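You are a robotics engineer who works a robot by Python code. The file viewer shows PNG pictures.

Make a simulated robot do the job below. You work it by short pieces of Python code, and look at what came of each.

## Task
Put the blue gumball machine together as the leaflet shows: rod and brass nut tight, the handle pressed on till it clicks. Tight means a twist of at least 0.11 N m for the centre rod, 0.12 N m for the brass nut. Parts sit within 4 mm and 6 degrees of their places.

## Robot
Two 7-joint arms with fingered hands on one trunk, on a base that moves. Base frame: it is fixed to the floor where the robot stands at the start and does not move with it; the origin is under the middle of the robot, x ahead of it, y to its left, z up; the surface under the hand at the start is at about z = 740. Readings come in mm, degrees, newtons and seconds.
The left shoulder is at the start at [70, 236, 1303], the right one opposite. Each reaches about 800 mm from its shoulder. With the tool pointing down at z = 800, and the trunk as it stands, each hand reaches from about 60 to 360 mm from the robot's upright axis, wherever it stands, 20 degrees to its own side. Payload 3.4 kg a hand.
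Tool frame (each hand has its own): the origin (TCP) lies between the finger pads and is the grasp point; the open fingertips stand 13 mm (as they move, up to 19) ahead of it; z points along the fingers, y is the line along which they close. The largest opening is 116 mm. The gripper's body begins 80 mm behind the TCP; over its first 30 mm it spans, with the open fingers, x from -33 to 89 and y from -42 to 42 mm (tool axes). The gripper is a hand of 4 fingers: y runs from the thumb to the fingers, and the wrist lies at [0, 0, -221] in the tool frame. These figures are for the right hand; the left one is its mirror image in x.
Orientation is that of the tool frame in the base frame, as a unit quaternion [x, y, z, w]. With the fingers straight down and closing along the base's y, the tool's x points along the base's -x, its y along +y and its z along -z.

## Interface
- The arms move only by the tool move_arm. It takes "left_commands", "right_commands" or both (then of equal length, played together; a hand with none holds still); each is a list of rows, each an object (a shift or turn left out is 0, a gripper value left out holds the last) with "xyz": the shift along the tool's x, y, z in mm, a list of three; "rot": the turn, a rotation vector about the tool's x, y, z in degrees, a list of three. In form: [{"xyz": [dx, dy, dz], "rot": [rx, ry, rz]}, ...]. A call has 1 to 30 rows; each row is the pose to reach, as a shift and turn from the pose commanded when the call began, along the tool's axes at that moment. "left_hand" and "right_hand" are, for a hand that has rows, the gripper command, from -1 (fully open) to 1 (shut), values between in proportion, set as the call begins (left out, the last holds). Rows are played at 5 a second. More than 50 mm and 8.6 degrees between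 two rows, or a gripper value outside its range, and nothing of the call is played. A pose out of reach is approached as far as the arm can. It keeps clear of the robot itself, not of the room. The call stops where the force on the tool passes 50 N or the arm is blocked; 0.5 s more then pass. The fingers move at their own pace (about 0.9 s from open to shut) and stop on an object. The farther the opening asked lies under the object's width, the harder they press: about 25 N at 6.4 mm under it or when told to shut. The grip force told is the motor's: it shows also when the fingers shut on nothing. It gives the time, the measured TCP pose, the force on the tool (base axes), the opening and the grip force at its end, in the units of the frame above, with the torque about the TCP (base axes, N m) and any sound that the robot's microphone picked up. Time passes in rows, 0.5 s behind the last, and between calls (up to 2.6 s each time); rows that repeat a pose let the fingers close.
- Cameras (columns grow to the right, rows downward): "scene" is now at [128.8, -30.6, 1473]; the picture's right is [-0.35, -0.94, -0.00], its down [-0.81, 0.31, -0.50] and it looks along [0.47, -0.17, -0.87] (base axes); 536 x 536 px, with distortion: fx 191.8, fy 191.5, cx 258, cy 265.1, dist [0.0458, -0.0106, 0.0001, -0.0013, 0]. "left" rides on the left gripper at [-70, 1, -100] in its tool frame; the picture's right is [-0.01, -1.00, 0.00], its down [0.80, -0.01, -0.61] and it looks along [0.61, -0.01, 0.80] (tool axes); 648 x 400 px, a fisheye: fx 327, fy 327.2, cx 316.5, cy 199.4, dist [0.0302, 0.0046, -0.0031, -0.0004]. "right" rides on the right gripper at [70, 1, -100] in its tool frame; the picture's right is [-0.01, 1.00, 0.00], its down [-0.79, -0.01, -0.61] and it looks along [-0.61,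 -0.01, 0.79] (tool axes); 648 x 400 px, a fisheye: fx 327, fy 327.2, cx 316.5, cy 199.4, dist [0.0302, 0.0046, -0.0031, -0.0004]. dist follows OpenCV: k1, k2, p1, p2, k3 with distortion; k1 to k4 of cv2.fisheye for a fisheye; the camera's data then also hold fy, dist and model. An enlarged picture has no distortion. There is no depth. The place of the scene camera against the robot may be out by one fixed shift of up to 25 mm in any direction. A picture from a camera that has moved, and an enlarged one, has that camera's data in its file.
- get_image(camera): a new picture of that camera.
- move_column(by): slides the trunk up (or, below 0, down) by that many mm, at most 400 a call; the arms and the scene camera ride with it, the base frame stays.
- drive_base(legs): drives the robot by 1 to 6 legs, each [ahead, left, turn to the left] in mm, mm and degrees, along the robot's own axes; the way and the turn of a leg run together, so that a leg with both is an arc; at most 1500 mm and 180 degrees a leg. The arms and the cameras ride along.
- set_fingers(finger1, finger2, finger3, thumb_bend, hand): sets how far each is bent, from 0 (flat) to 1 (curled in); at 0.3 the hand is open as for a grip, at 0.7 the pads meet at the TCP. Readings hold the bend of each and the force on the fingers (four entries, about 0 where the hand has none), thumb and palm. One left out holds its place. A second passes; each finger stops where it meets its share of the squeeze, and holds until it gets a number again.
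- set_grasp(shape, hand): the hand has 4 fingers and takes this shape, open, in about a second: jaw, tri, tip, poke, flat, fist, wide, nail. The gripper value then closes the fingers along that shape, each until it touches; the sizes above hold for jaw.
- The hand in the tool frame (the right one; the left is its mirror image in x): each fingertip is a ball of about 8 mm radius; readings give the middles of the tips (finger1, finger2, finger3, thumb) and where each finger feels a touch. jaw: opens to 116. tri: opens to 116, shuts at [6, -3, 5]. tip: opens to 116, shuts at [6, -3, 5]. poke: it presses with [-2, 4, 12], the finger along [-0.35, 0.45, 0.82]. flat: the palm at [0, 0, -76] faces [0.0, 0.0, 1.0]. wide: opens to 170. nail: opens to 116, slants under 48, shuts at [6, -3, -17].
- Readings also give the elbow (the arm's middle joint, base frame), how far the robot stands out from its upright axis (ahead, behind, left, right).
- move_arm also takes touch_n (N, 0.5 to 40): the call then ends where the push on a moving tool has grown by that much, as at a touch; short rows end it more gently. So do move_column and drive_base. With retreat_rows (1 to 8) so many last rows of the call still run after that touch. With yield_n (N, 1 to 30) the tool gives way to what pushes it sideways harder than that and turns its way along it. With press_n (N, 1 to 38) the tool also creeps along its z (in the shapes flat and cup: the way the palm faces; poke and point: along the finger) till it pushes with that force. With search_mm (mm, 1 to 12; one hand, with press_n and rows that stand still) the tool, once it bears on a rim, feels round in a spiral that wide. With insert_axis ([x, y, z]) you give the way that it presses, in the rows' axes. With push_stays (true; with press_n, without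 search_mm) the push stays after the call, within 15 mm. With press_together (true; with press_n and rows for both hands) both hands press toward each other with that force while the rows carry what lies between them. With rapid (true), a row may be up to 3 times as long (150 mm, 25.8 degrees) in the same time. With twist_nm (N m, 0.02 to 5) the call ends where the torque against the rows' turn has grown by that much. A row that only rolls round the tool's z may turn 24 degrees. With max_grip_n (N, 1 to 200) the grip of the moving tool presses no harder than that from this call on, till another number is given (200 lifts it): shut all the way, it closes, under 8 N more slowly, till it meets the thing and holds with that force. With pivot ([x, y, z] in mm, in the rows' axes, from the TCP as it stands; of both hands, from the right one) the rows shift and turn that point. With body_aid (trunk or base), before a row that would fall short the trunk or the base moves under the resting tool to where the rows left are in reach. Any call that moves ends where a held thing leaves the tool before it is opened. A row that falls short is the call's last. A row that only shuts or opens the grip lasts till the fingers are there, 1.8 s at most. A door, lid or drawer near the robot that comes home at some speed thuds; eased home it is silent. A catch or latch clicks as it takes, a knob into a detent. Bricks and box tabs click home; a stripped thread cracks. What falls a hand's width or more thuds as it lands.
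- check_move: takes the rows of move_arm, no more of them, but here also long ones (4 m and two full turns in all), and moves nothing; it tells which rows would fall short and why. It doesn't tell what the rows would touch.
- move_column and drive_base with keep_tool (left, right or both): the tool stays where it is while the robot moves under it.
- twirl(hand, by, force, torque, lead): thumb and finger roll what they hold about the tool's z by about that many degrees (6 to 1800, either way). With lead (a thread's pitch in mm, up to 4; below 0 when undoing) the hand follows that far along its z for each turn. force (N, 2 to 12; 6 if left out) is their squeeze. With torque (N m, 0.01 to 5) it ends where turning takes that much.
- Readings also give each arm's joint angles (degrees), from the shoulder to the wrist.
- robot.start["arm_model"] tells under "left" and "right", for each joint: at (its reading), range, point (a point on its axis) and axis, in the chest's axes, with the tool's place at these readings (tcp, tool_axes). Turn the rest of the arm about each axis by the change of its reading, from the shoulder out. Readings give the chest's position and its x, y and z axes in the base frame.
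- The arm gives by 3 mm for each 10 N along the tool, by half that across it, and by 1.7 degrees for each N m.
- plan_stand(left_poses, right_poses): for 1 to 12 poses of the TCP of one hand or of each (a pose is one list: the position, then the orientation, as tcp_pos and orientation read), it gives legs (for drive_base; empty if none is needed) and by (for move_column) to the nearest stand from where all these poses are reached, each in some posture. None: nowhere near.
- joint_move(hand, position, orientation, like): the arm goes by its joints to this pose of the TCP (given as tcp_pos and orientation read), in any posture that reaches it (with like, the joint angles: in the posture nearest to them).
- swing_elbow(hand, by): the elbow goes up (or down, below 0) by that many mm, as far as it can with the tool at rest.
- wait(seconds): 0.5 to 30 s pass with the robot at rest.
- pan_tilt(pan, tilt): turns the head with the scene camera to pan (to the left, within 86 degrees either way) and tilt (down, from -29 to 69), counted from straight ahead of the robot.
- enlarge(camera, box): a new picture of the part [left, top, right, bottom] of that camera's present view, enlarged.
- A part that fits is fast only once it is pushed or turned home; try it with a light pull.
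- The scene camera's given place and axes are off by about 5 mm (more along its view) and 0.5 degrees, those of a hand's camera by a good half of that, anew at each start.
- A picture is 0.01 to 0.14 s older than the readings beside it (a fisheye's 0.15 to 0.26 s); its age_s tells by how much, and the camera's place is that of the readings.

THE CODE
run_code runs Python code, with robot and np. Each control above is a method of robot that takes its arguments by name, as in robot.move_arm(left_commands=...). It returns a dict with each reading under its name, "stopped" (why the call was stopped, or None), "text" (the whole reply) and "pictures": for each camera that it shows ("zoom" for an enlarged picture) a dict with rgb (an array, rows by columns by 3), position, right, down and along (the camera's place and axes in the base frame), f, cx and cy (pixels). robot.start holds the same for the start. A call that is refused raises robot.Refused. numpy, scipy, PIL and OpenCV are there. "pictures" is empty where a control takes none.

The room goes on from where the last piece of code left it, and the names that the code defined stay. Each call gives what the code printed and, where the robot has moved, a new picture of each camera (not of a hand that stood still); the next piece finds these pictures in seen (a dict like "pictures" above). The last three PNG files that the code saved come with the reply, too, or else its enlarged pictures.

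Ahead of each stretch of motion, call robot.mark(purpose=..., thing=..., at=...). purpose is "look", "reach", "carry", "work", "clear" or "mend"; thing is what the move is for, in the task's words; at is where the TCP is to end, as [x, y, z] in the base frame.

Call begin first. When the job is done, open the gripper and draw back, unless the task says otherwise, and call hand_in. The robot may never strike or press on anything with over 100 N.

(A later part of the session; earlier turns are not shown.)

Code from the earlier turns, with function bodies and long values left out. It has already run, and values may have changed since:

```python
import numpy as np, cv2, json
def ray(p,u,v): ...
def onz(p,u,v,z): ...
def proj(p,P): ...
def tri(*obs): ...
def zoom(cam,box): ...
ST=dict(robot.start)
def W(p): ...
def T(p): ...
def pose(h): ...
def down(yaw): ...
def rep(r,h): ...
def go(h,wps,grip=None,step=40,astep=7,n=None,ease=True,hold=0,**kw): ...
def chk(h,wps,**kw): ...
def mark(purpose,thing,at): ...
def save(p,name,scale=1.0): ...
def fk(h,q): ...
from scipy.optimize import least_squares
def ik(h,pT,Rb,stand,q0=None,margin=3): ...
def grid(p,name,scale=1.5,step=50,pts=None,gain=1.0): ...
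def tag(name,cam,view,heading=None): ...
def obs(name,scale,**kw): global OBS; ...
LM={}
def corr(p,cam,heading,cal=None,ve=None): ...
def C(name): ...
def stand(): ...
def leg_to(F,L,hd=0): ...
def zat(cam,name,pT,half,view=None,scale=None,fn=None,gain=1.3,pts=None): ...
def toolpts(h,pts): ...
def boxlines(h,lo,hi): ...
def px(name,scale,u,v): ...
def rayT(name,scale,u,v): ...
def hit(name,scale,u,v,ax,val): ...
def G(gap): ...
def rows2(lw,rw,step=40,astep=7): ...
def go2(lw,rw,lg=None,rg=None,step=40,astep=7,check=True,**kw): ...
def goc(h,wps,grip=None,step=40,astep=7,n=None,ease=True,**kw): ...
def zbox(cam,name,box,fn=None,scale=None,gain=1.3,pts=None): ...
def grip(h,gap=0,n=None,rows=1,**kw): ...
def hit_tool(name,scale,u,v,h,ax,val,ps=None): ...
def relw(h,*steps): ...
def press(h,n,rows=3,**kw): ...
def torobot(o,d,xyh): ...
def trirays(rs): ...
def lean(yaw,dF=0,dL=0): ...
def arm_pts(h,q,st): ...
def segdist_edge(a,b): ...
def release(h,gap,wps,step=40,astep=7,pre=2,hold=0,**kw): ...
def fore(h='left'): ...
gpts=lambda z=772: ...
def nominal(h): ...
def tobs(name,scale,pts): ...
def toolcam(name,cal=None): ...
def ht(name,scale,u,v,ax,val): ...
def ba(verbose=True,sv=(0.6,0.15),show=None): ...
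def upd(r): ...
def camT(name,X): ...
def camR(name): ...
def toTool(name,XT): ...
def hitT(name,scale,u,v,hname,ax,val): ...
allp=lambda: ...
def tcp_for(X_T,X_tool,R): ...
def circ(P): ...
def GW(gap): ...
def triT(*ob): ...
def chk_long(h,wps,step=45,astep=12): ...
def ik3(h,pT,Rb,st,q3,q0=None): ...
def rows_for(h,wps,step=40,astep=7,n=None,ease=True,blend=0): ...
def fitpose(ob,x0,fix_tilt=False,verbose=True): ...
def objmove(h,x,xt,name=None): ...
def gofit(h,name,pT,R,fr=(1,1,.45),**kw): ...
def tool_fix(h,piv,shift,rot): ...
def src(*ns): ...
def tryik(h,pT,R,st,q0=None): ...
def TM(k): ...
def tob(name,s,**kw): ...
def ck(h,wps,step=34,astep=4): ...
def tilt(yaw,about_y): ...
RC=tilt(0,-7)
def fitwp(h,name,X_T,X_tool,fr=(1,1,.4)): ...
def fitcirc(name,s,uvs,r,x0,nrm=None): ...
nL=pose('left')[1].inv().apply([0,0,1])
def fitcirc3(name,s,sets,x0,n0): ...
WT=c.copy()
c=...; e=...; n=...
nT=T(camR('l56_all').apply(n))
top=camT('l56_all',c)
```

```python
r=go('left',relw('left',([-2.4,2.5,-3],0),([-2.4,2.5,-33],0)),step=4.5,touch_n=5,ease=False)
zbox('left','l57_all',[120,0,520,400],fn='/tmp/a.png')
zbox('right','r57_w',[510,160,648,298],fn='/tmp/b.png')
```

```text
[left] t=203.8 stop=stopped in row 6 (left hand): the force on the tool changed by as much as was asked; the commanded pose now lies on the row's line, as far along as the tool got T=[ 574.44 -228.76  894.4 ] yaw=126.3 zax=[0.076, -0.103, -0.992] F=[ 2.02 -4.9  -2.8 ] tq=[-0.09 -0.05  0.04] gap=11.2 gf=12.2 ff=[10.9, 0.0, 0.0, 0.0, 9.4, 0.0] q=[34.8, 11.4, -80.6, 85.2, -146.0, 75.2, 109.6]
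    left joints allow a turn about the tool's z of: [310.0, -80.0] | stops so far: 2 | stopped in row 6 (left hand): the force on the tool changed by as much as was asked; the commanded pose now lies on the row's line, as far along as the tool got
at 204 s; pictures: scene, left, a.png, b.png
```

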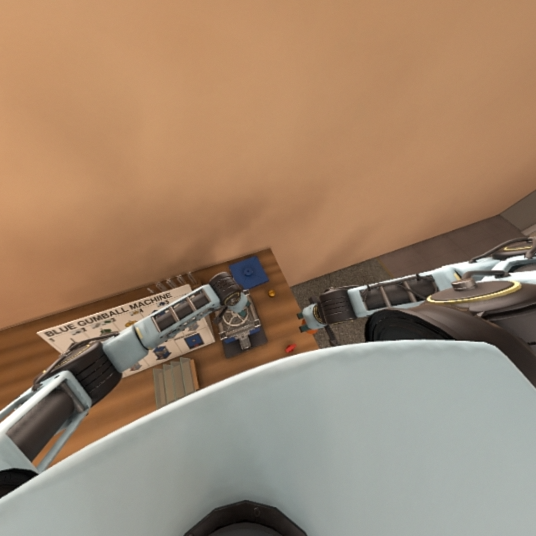

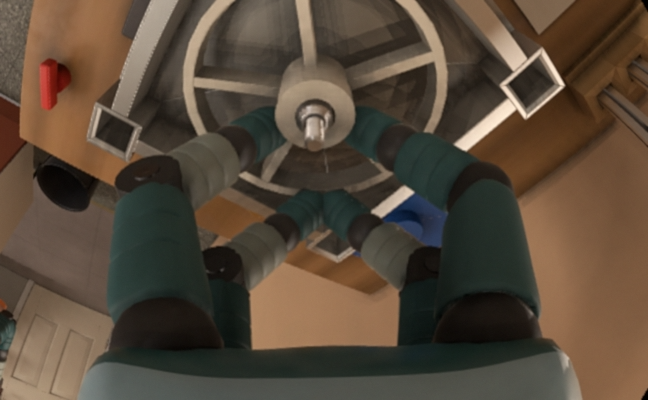

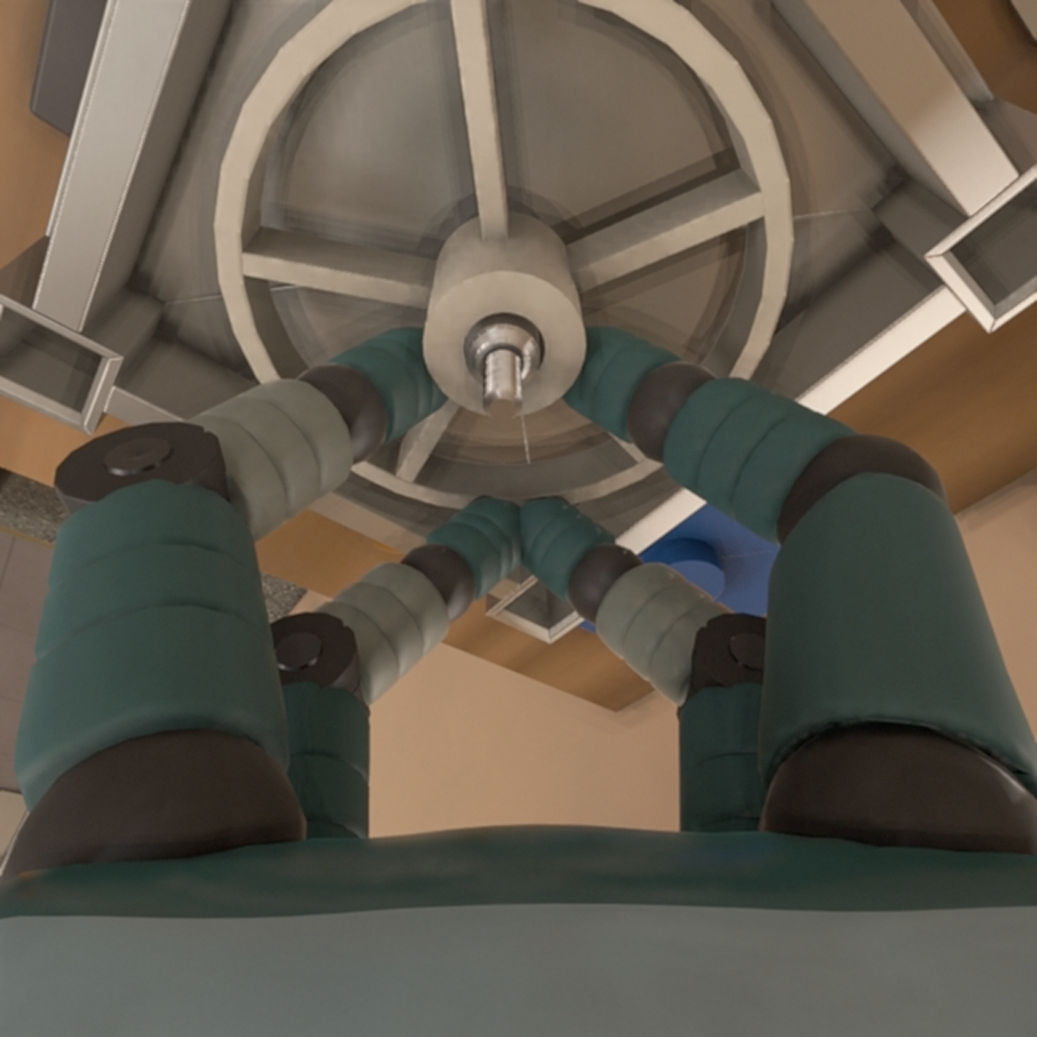

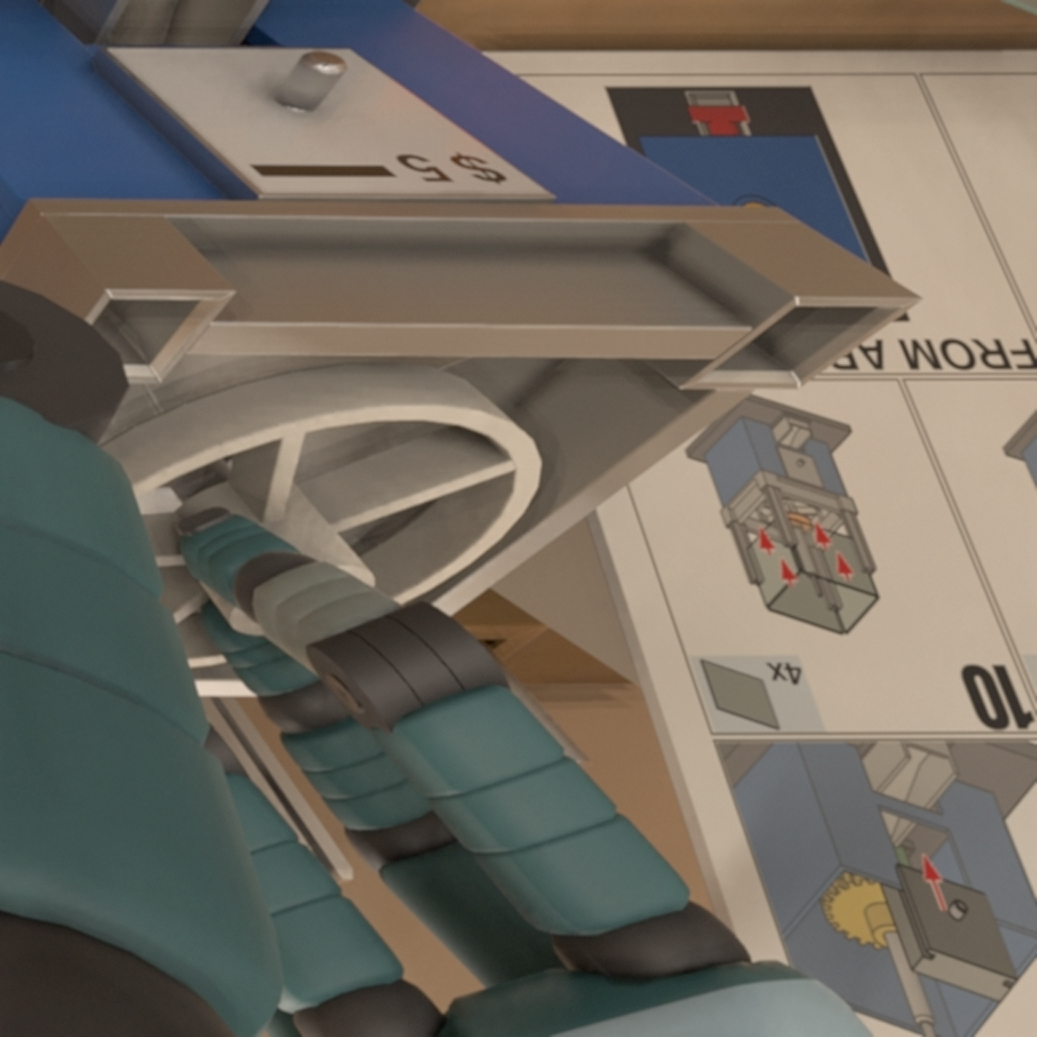

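```python
r=go('left',relw('left',([0.5,-1.3,-2],0),([0.5,-1.3,-15],0)),step=4,touch_n=8,ease=False)
zbox('left','l58_all',[120,0,520,400],fn='/tmp/a.png')
zbox('right','r58_w',[510,160,648,298],fn='/tmp/b.png')
```

```text
[left] t=205.3 stop=None T=[ 574.63 -230.08  882.1 ] yaw=126.3 zax=[0.076, -0.103, -0.992] F=[ 2.69 -2.49  0.8 ] tq=[-0.01  0.01  0.  ] gap=11.2 gf=12.4 ff=[10.6, 0.0, 0.0, 0.0, 10.6, 0.1] q=[34.2, 10.5, -81.1, 82.3, -146.6, 73.2, 109.0]
    left joints allow a turn about the tool's z of: [310.0, -80.0] | stops so far: 2
at 205 s; pictures: scene, left, a.png, b.png
```

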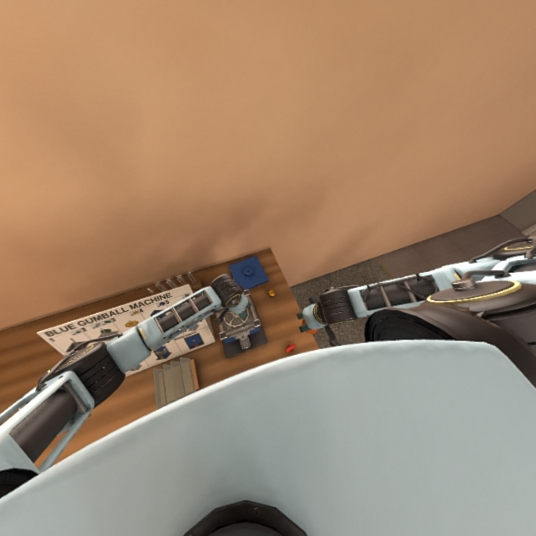

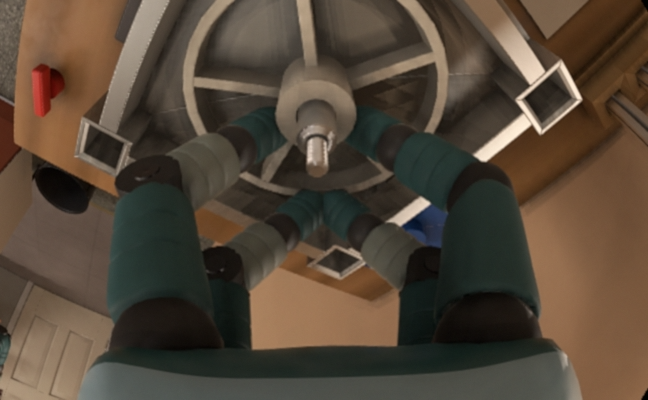

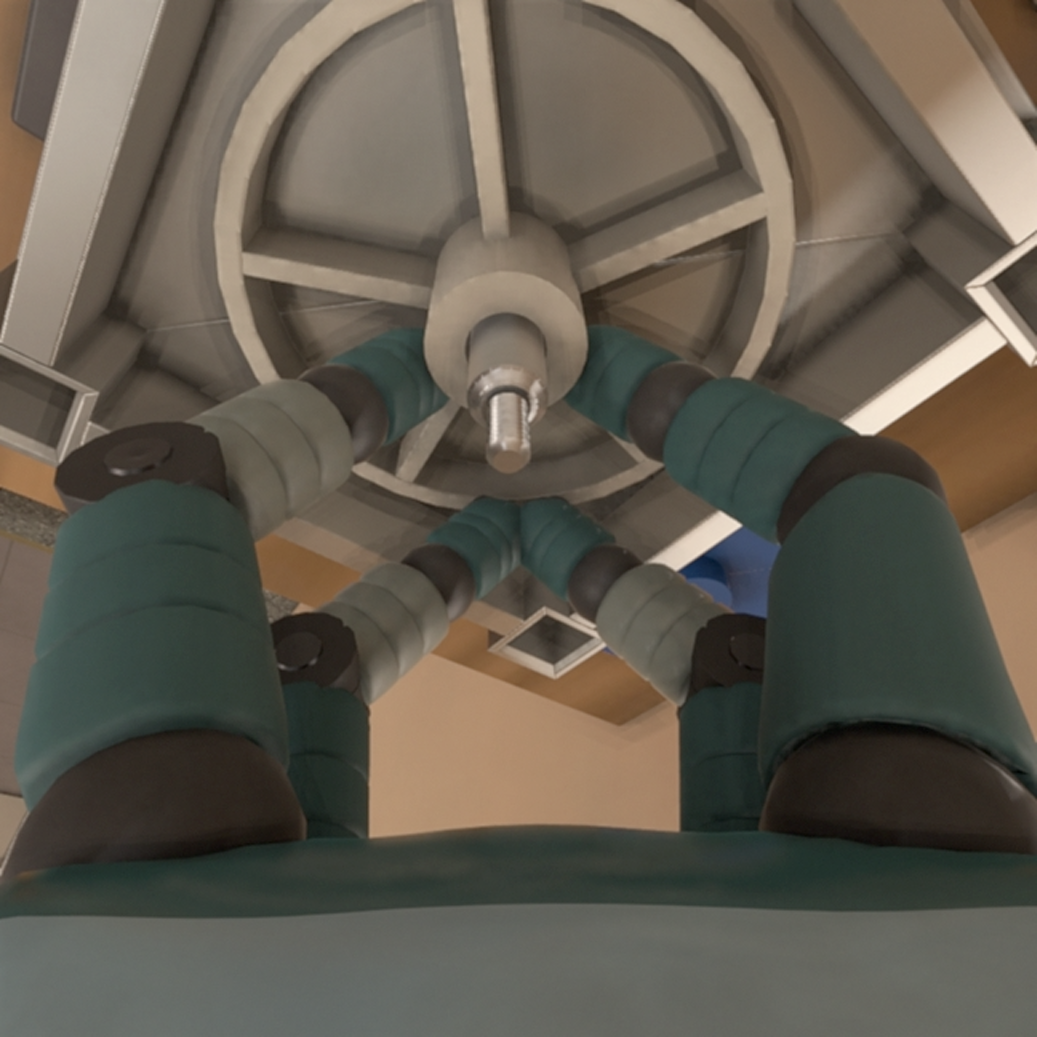

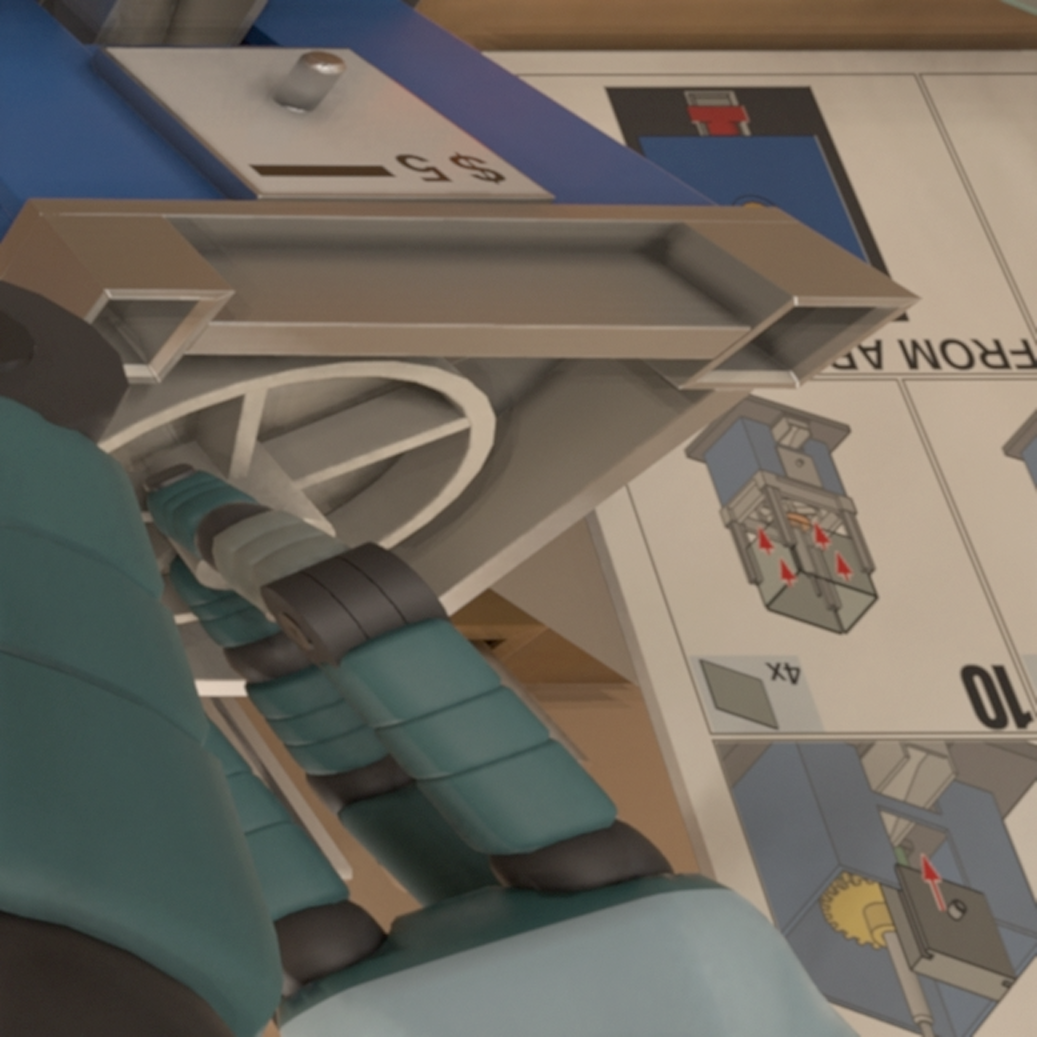

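```python
zbox('right','r59_c',[200,20,440,260],fn='/tmp/a.png')
for yaw in(90,240):
    print(yaw,end=' ');tryik('left',(785.6,110,816),down(yaw),(224.6,-185.5,1290,0))
print('P1',end=' ');tryik('left',(787,-97,860),down(90),(224.6,-185.5,1290,0))
print('hi',end=' ');tryik('left',(775,100,1040),down(90),(224.6,-185.5,1401,0))
```

```text
90 [225.0, -186.0, 1290.0, 0.0] err 0.0 q [53.0, 27.0, -64.0, 43.0, -118.0, 72.0, 14.0] elbow [504.0, 152.0, 1146.0] d 557.0
240 [225.0, -186.0, 1290.0, 0.0] err 0.0 q [48.0, 24.0, -49.0, 43.0, -130.0, 76.0, 161.0] elbow [497.0, 143.0, 1131.0] d 557.0
P1 [225.0, -186.0, 1290.0, 0.0] err 0.0 q [59.0, 6.0, -69.0, 43.0, -124.0, 79.0, 35.0] elbow [532.0, 53.0, 1156.0] d 558.0
hi [225.0, -186.0, 1401.0, 0.0] err 0.0 q [57.0, 39.0, -62.0, 70.0, -115.0, 87.0, 25.0] elbow [491.0, 206.0, 1289.0] d 505.0
at 205 s; pictures: a.png
```

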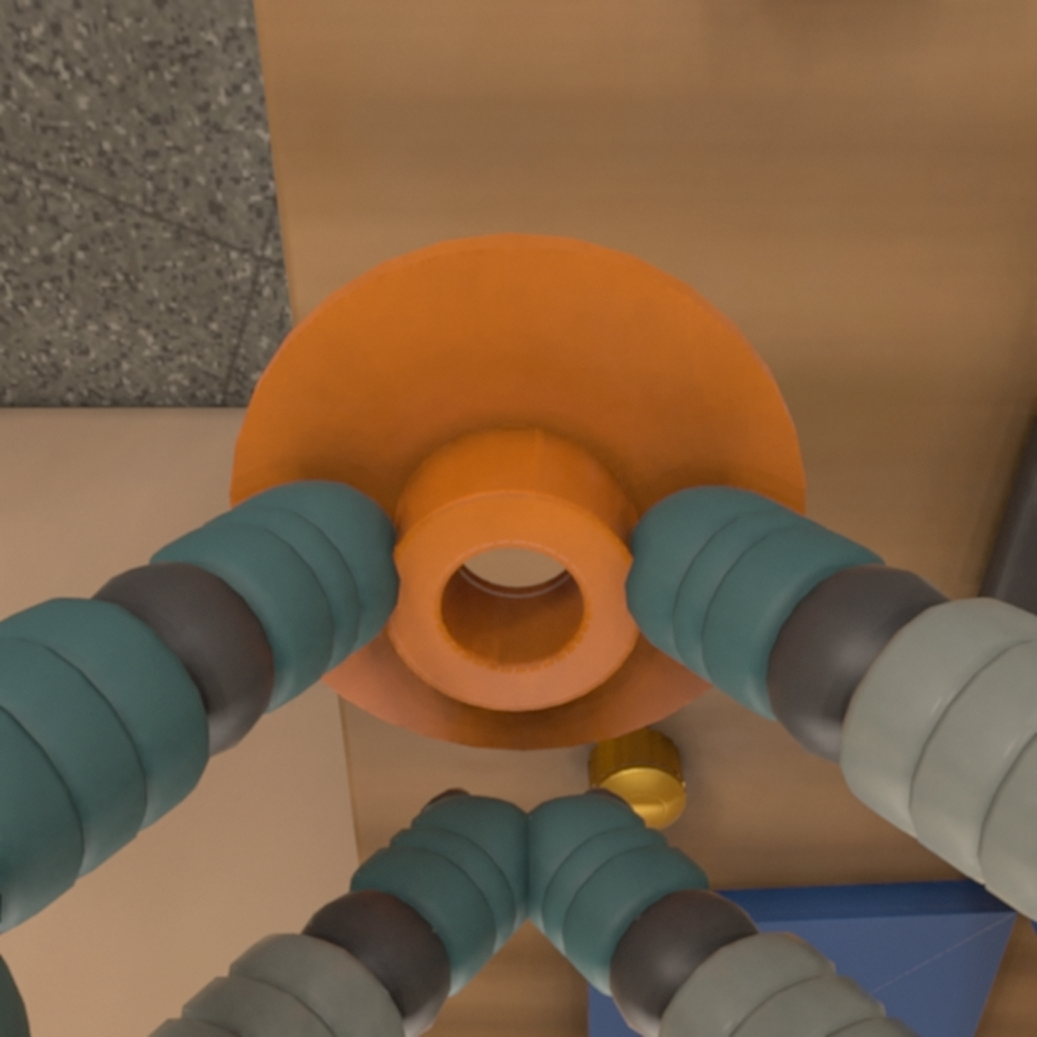

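```python
CT=np.array([16.7,-0.8,1.0])
p0,R0=pose('left');pt=T(p0)
lw=[(W(pt+[0,0,50]),R0),(W([585,-190,1010]),down(135)),(W([640,-70,1055]),down(170)),(W([730,50,1055]),down(205)),(W([785,100,1050]),down(232))]
pc=tcp_for([557.6,-210.3,932],CT,RC)
rw=[(W([520,-290,948]),RC),(pc+W([-8,-10,6]),RC),(pc,RC)]
mark('clear','spoked wheel',lw[-1][0])
z1=R0.inv().apply([0,0,-1.8]).tolist()
lr=[{'xyz':z1}]*2+rows_for('left',lw,40,8)
c=robot.check_move(left_commands=lr);print(len(lr),c['text'][:200])
if 'short' not in c['text']:
    r=upd(robot.move_arm(left_commands=lr,left_hand=G(36)));rep(r,'left');fore()
    mark('carry','orange cap',pc)
    r=goc('right',rw,step=32,hold=1)
    zbox('right','r60_all',[120,0,520,400],fn='/tmp/a.png')
    zat('scene','s60_c',(557,-210,890),36,fn='/tmp/b.png')
    zbox('left','l60_rod',[220,0,420,200],fn='/tmp/c.png')
```

```text
19 every row is in reach
left fingertips at the last pose, as now bent (base frame): [[760.0, -215.0, 1046.0], [785.0, -183.0, 1047.0], [779.0, -174.0, 1047.0], [743.0, -186.0, 1047.0]]
[left] t=209.8 stop=None T=[ 781.51  102.06 1049.6 ] yaw=-128.0 zax=[-0.002, -0.001, -1.0] F=[ 0.26 -0.11 -0.7 ] tq=[-0.02 -0.01 -0.02] gap=37.0 gf=0.0 ff=[0.0, 0.1, 0.0, 0.1, 0.0, 0.1] q=[48.2, 32.3, -40.8, 68.8, -130.4, 96.1, 161.0]
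    left joints allow a turn about the tool's z of: [340.0, -20.0] | stops so far: 2
   elbow [ 487.42  178.87 1257.2 ] wrist [ 781.45  103.94 1272.29] forearm axis to leaflet edge 266.0
[right] t=213.5 stop=None T=[ 576.45 -208.33  932.7 ] yaw=0.1 zax=[0.122, 0.001, -0.993] F=[-0.13  0.06  0.  ] tq=[0.03 0.01 0.01] gap=9.7 gf=5.2 ff=[3.8, 0.0, 0.0, 0.0, 3.8, 0.0] q=[33.6, 21.0, -77.0, 100.1, 30.5, -86.4, -16.1]
    right joints allow a turn about the tool's z of: [200.0, -190.0] | stops so far: 2
at 214 s; pictures: scene, right, left, a.png, b.png, c.png
```

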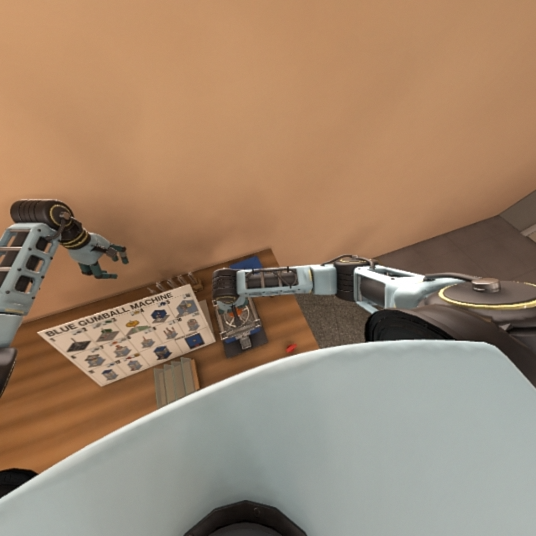

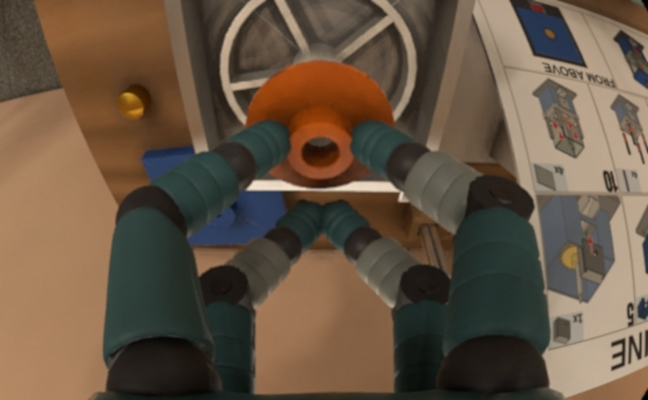

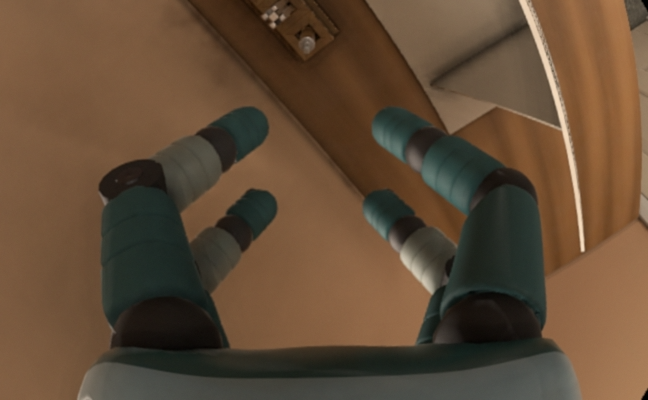

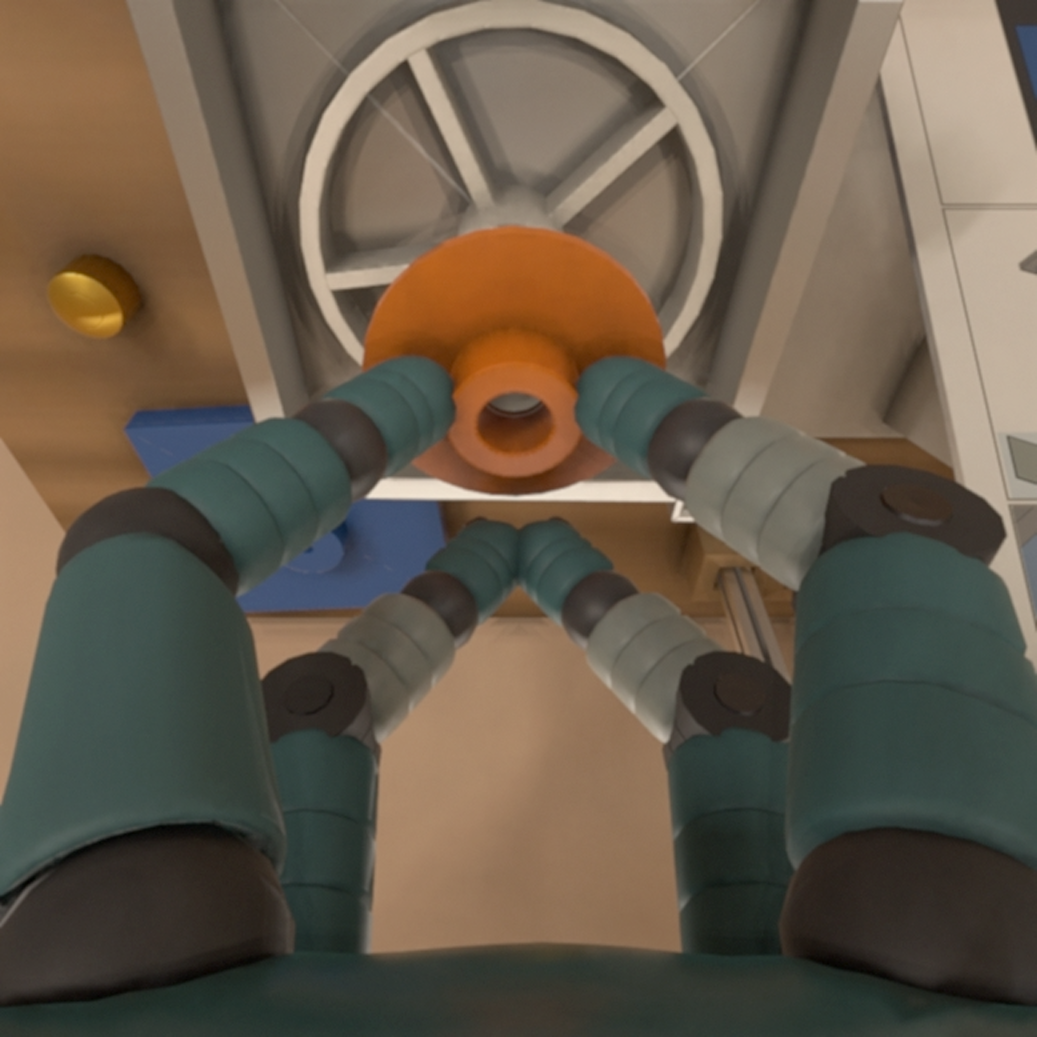

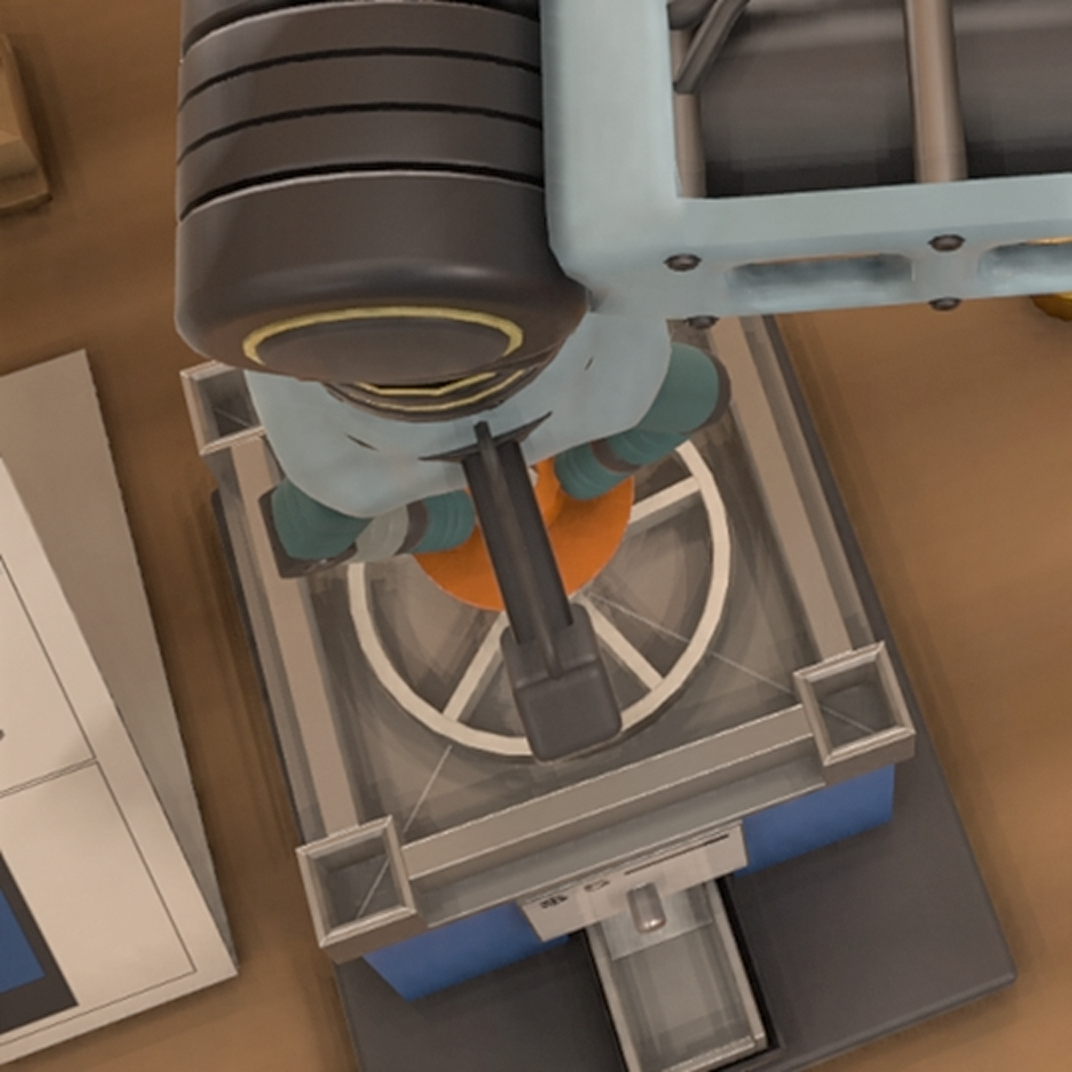

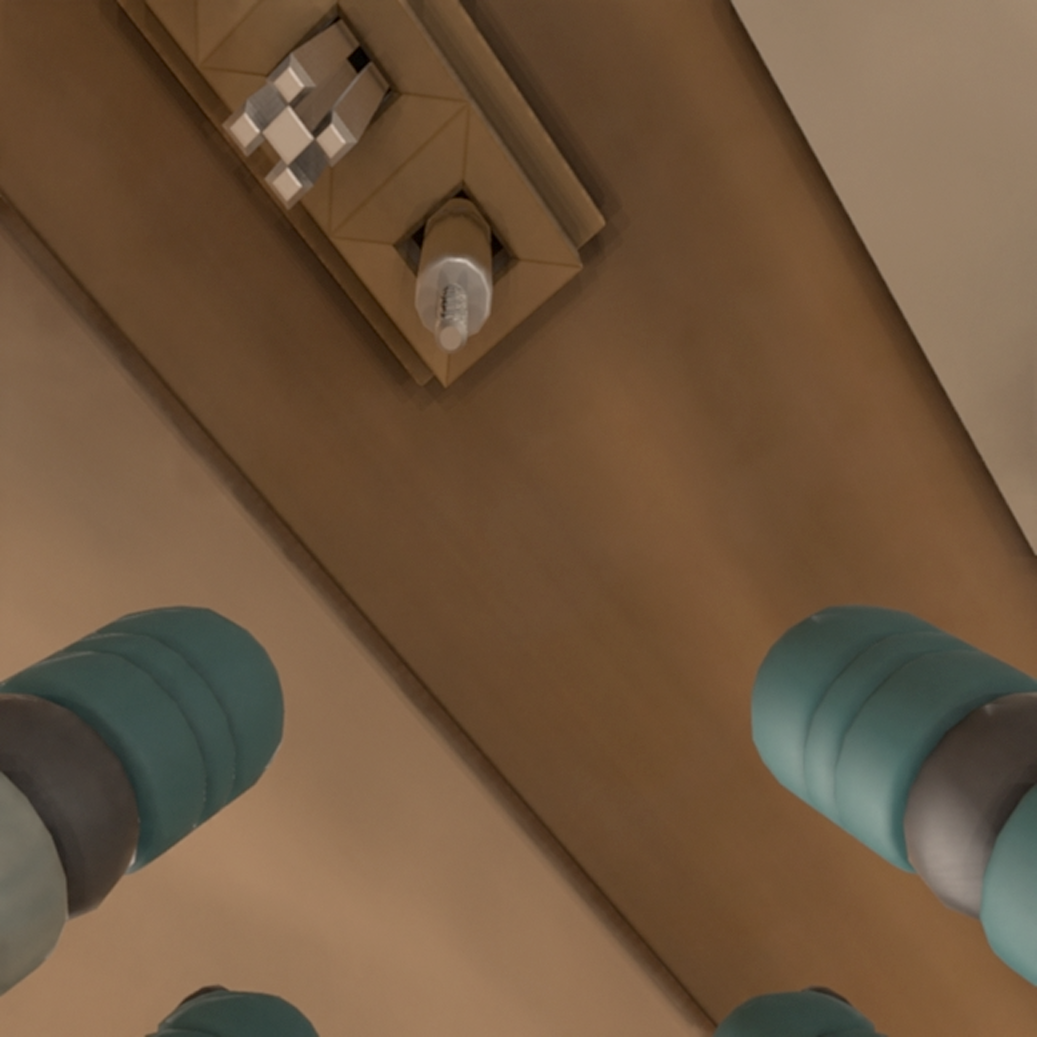

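```python
nR=pose('right')[1].inv().apply([0,0,1]);Rr=pose('right')[1]
rim=[(299,220),(313,140),(370,52),(450,10),(580,10),(655,55),(710,140),(723,225),(705,305),(318,300)]
cw,e=fitcirc('r60_all',1.6,rim,47.5,[20,0,60],nR);print('wheel rim',cw,e)
cc,n,e=fitcirc3('r60_all',1.6,[([(515,363),(515,477),(462,455),(570,455),(475,374),(555,374)],11.95,0),([(477,425),(515,391),(554,425),(515,454)],6.55,0),([(363,355),(385,290),(440,245),(515,229),(590,246),(645,293),(666,358),(430,474),(515,494),(600,474)],28,11.3)],CT,nR)
print('cap',cc,n,nR,e)
d=T(Rr.apply(cw-cc));print('wheel centre minus cap top',d)
obs('s60_c',2,SNL_fl=(296,848),SNL_fr=(391,816),SNL_nr=(416,913),SNL_nl=(320,946),SNR_fl=(794,671),SNR_fr=(881,642),SNR_nr=(914,731),SNR_nl=(826,761),SFL_fl=(180,370),SFL_nl=(200,455),pl_nr=(1016,976))
obs('l60_rod',1.6,rod_tip=(450,338),P4=(287,135))
ba(sv=(1.1,0.15),verbose=False)
print('scene: cap disc',circ([hit('s60_c',2,*uv,2,920.5) for uv in[(416,559),(450,595),(495,610),(600,575),(625,530),(634,485)]]),'wheel',circ([hit('s60_c',2,*uv,2,870.5) for uv in[(349,570),(365,650),(420,720),(520,756),(640,720),(715,630),(732,550),(705,450)]]))
print(LM['rod_tip'],LM['P4'])
```

```text
wheel rim [27.   -0.78 57.27] 0.37
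cap [16.19 -0.73  1.47] [-0.15 -0.01 -0.99] [-0.12  0.   -0.99] 0.6664484414305605
wheel centre minus cap top [ -3.93  -0.03 -56.7 ]
scene: cap disc (array([ 558.68, -209.94]), np.float64(27.45303558359122), np.float64(0.3836652111868766)) wheel (array([ 557.58, -210.36]), np.float64(48.446121889391755), np.float64(0.5966740848368914))
[785.28  91.63 858.41] [786.14  49.26 866.98]
at 214 s; pictures: none, as the robot has not moved
```

```python
cw,rw_,e=circ([hit('r60_all',1.6,*uv,2,870.5) for uv in rim]);ct=camT('r60_all',cc);cb=camT('r60_all',cc-14.5*n)
print(cw,rw_,e,'cap top',ct,'bottom',cb,'d',cw-cb[:2])
P=np.array([hit('s60_c',2,*uv,2,ct[2]-12) for uv in[(416,559),(450,595),(495,610),(600,575),(625,530),(634,485)]])[:,:2]
print('scene',least_squares(lambda c:np.linalg.norm(P-c,axis=1)-28,[558,-210]).x)
```

```text
[ 556.94 -208.46] 48.54033705148102 0.3744239833032168 cap top [ 559.72 -208.48  930.38] bottom [ 559.27 -208.34  915.89] d [-2.33 -0.12]
scene [ 560.01 -209.92]
at 214 s; pictures: none, as the robot has not moved
```

```python
r=go('right',relw('right',([-2.4,-0.3,-4],0),([-2.4,-0.3,-34],0)),step=4.5,touch_n=4,ease=False)
zbox('right','r61_all',[170,0,470,300],fn='/tmp/a.png')
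```

```text
[right] t=216.2 stop=stopped in row 8 (right hand): the force on the tool changed by as much as was asked; the commanded pose now lies on the row's line, as far along as the tool got T=[ 572.41 -209.8   901.7 ] yaw=0.0 zax=[0.122, -0.001, -0.993] F=[ 0.59 -0.41  0.  ] tq=[ 0.01  0.03 -0.01] gap=10.5 gf=9.0 ff=[6.8, 0.1, 0.0, 0.0, 7.3, 0.1] q=[31.8, 19.9, -78.5, 94.9, 28.5, -81.7, -16.8]
    right joints allow a turn about the tool's z of: [190.0, -190.0] | stops so far: 2 | stopped in row 8 (right hand): the force on the tool changed by as much as was asked; the commanded pose now lies on the row's line, as far along as the tool got
at 216 s; pictures: scene, right, a.png
```

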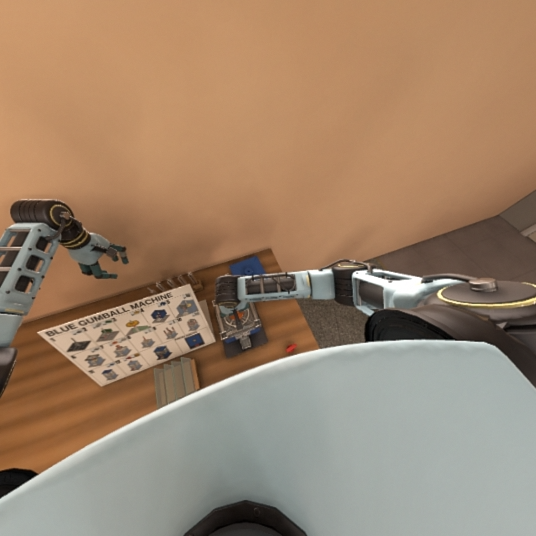

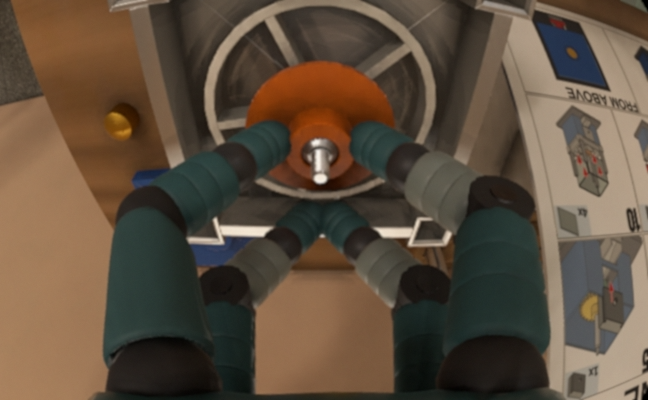

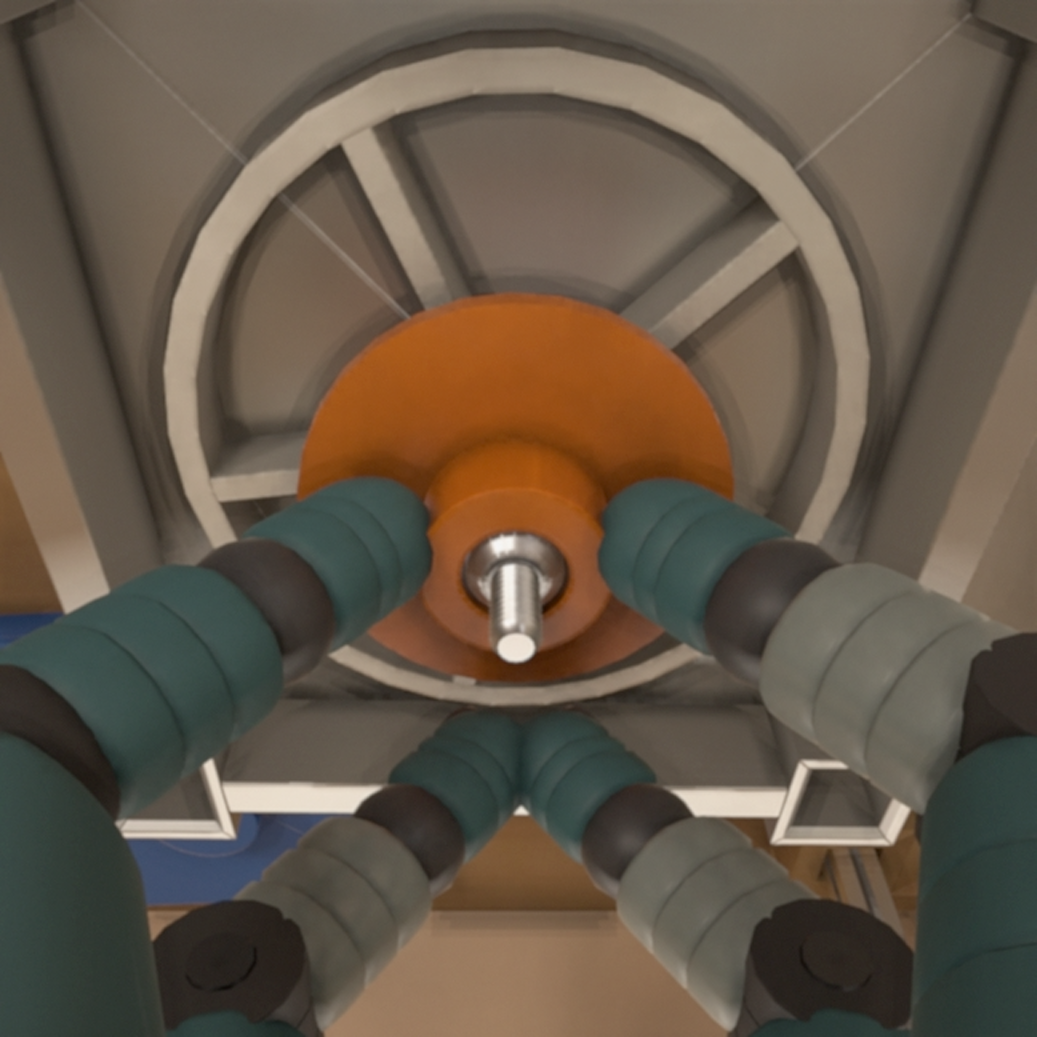

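```python
p0,R0=pose('right');pt=T(p0)
rw=[(W(pt+[-2,0,42]),R0),(W([555,-290,985]),R0),(W([520,-385,997]),down(0))]
mark('clear','orange cap',rw[-1][0])
rr=[{'xyz':R0.inv().apply([0,0,-1]).tolist()}]*2+rows_for('right',rw,40,8)
c=robot.check_move(right_commands=rr);print(len(rr),c['text'][:200])
if 'short' not in c['text']:
    r=upd(robot.move_arm(right_commands=rr,right_hand=GW(44)));rep(r,'right')
    RR=down(235);XR=np.array([785.4,91.4,812])
    pr=tcp_for(XR,[-19,0,4.5],RR)
    mark('reach','centre rod',pr)
    r=upd(robot.move_column(by=-115));print(r['stopped'],stand(),T(pose('left')[0]))
    r=goc('left',[(pr+[0,0,62],RR)],step=25,hold=1);fore()
    zbox('left','l62_rod',[200,0,440,240],fn='/tmp/a.png')
    zat('scene','s62_box',(557,-210,880),40,fn='/tmp/b.png')
    zbox('right','r62_box',[490,110,648,268],fn='/tmp/c.png')
```

```text
9 every row is in reach
right fingertips at the last pose, as now bent (base frame): [[333.0, -526.0, 995.0], [364.0, -549.0, 991.0], [360.0, -559.0, 991.0], [320.0, -557.0, 994.0]]
[right] t=218.8 stop=None T=[ 520.05 -387.67  996.2 ] yaw=-0.0 zax=[-0.002, 0.002, -1.0] F=[-0.08  1.04 -0.7 ] tq=[-0.03 -0.   -0.01] gap=44.8 gf=0.0 ff=[0.0, 0.0, 0.1, 0.1, 0.0, 0.1] q=[28.0, 61.6, -66.0, 130.9, 48.5, -83.1, -24.4]
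    right joints allow a turn about the tool's z of: [260.0, -150.0] | stops so far: 2
None [ 224.65 -185.57 1286.7    -0.1 ] [782.8  100.95 934.4 ]
[left] t=222.2 stop=None T=[797.26 108.73 878.  ] yaw=-125.0 zax=[0.001, -0.002, -1.0] F=[-0.14  0.91  0.1 ] tq=[-0.01  0.04 -0.03] gap=37.0 gf=0.0 ff=[0.0, 0.1, 0.1, 0.0, 0.1, 0.1] q=[48.9, 27.3, -42.9, 54.7, -132.6, 86.7, 158.1]
    left joints allow a turn about the tool's z of: [330.0, -20.0] | stops so far: 2
   elbow [ 496.99  154.05 1135.5 ] wrist [ 795.3   110.62 1101.7 ] forearm axis to leaflet edge 117.0
at 222 s; pictures: scene, right, left, a.png, b.png, c.png
```

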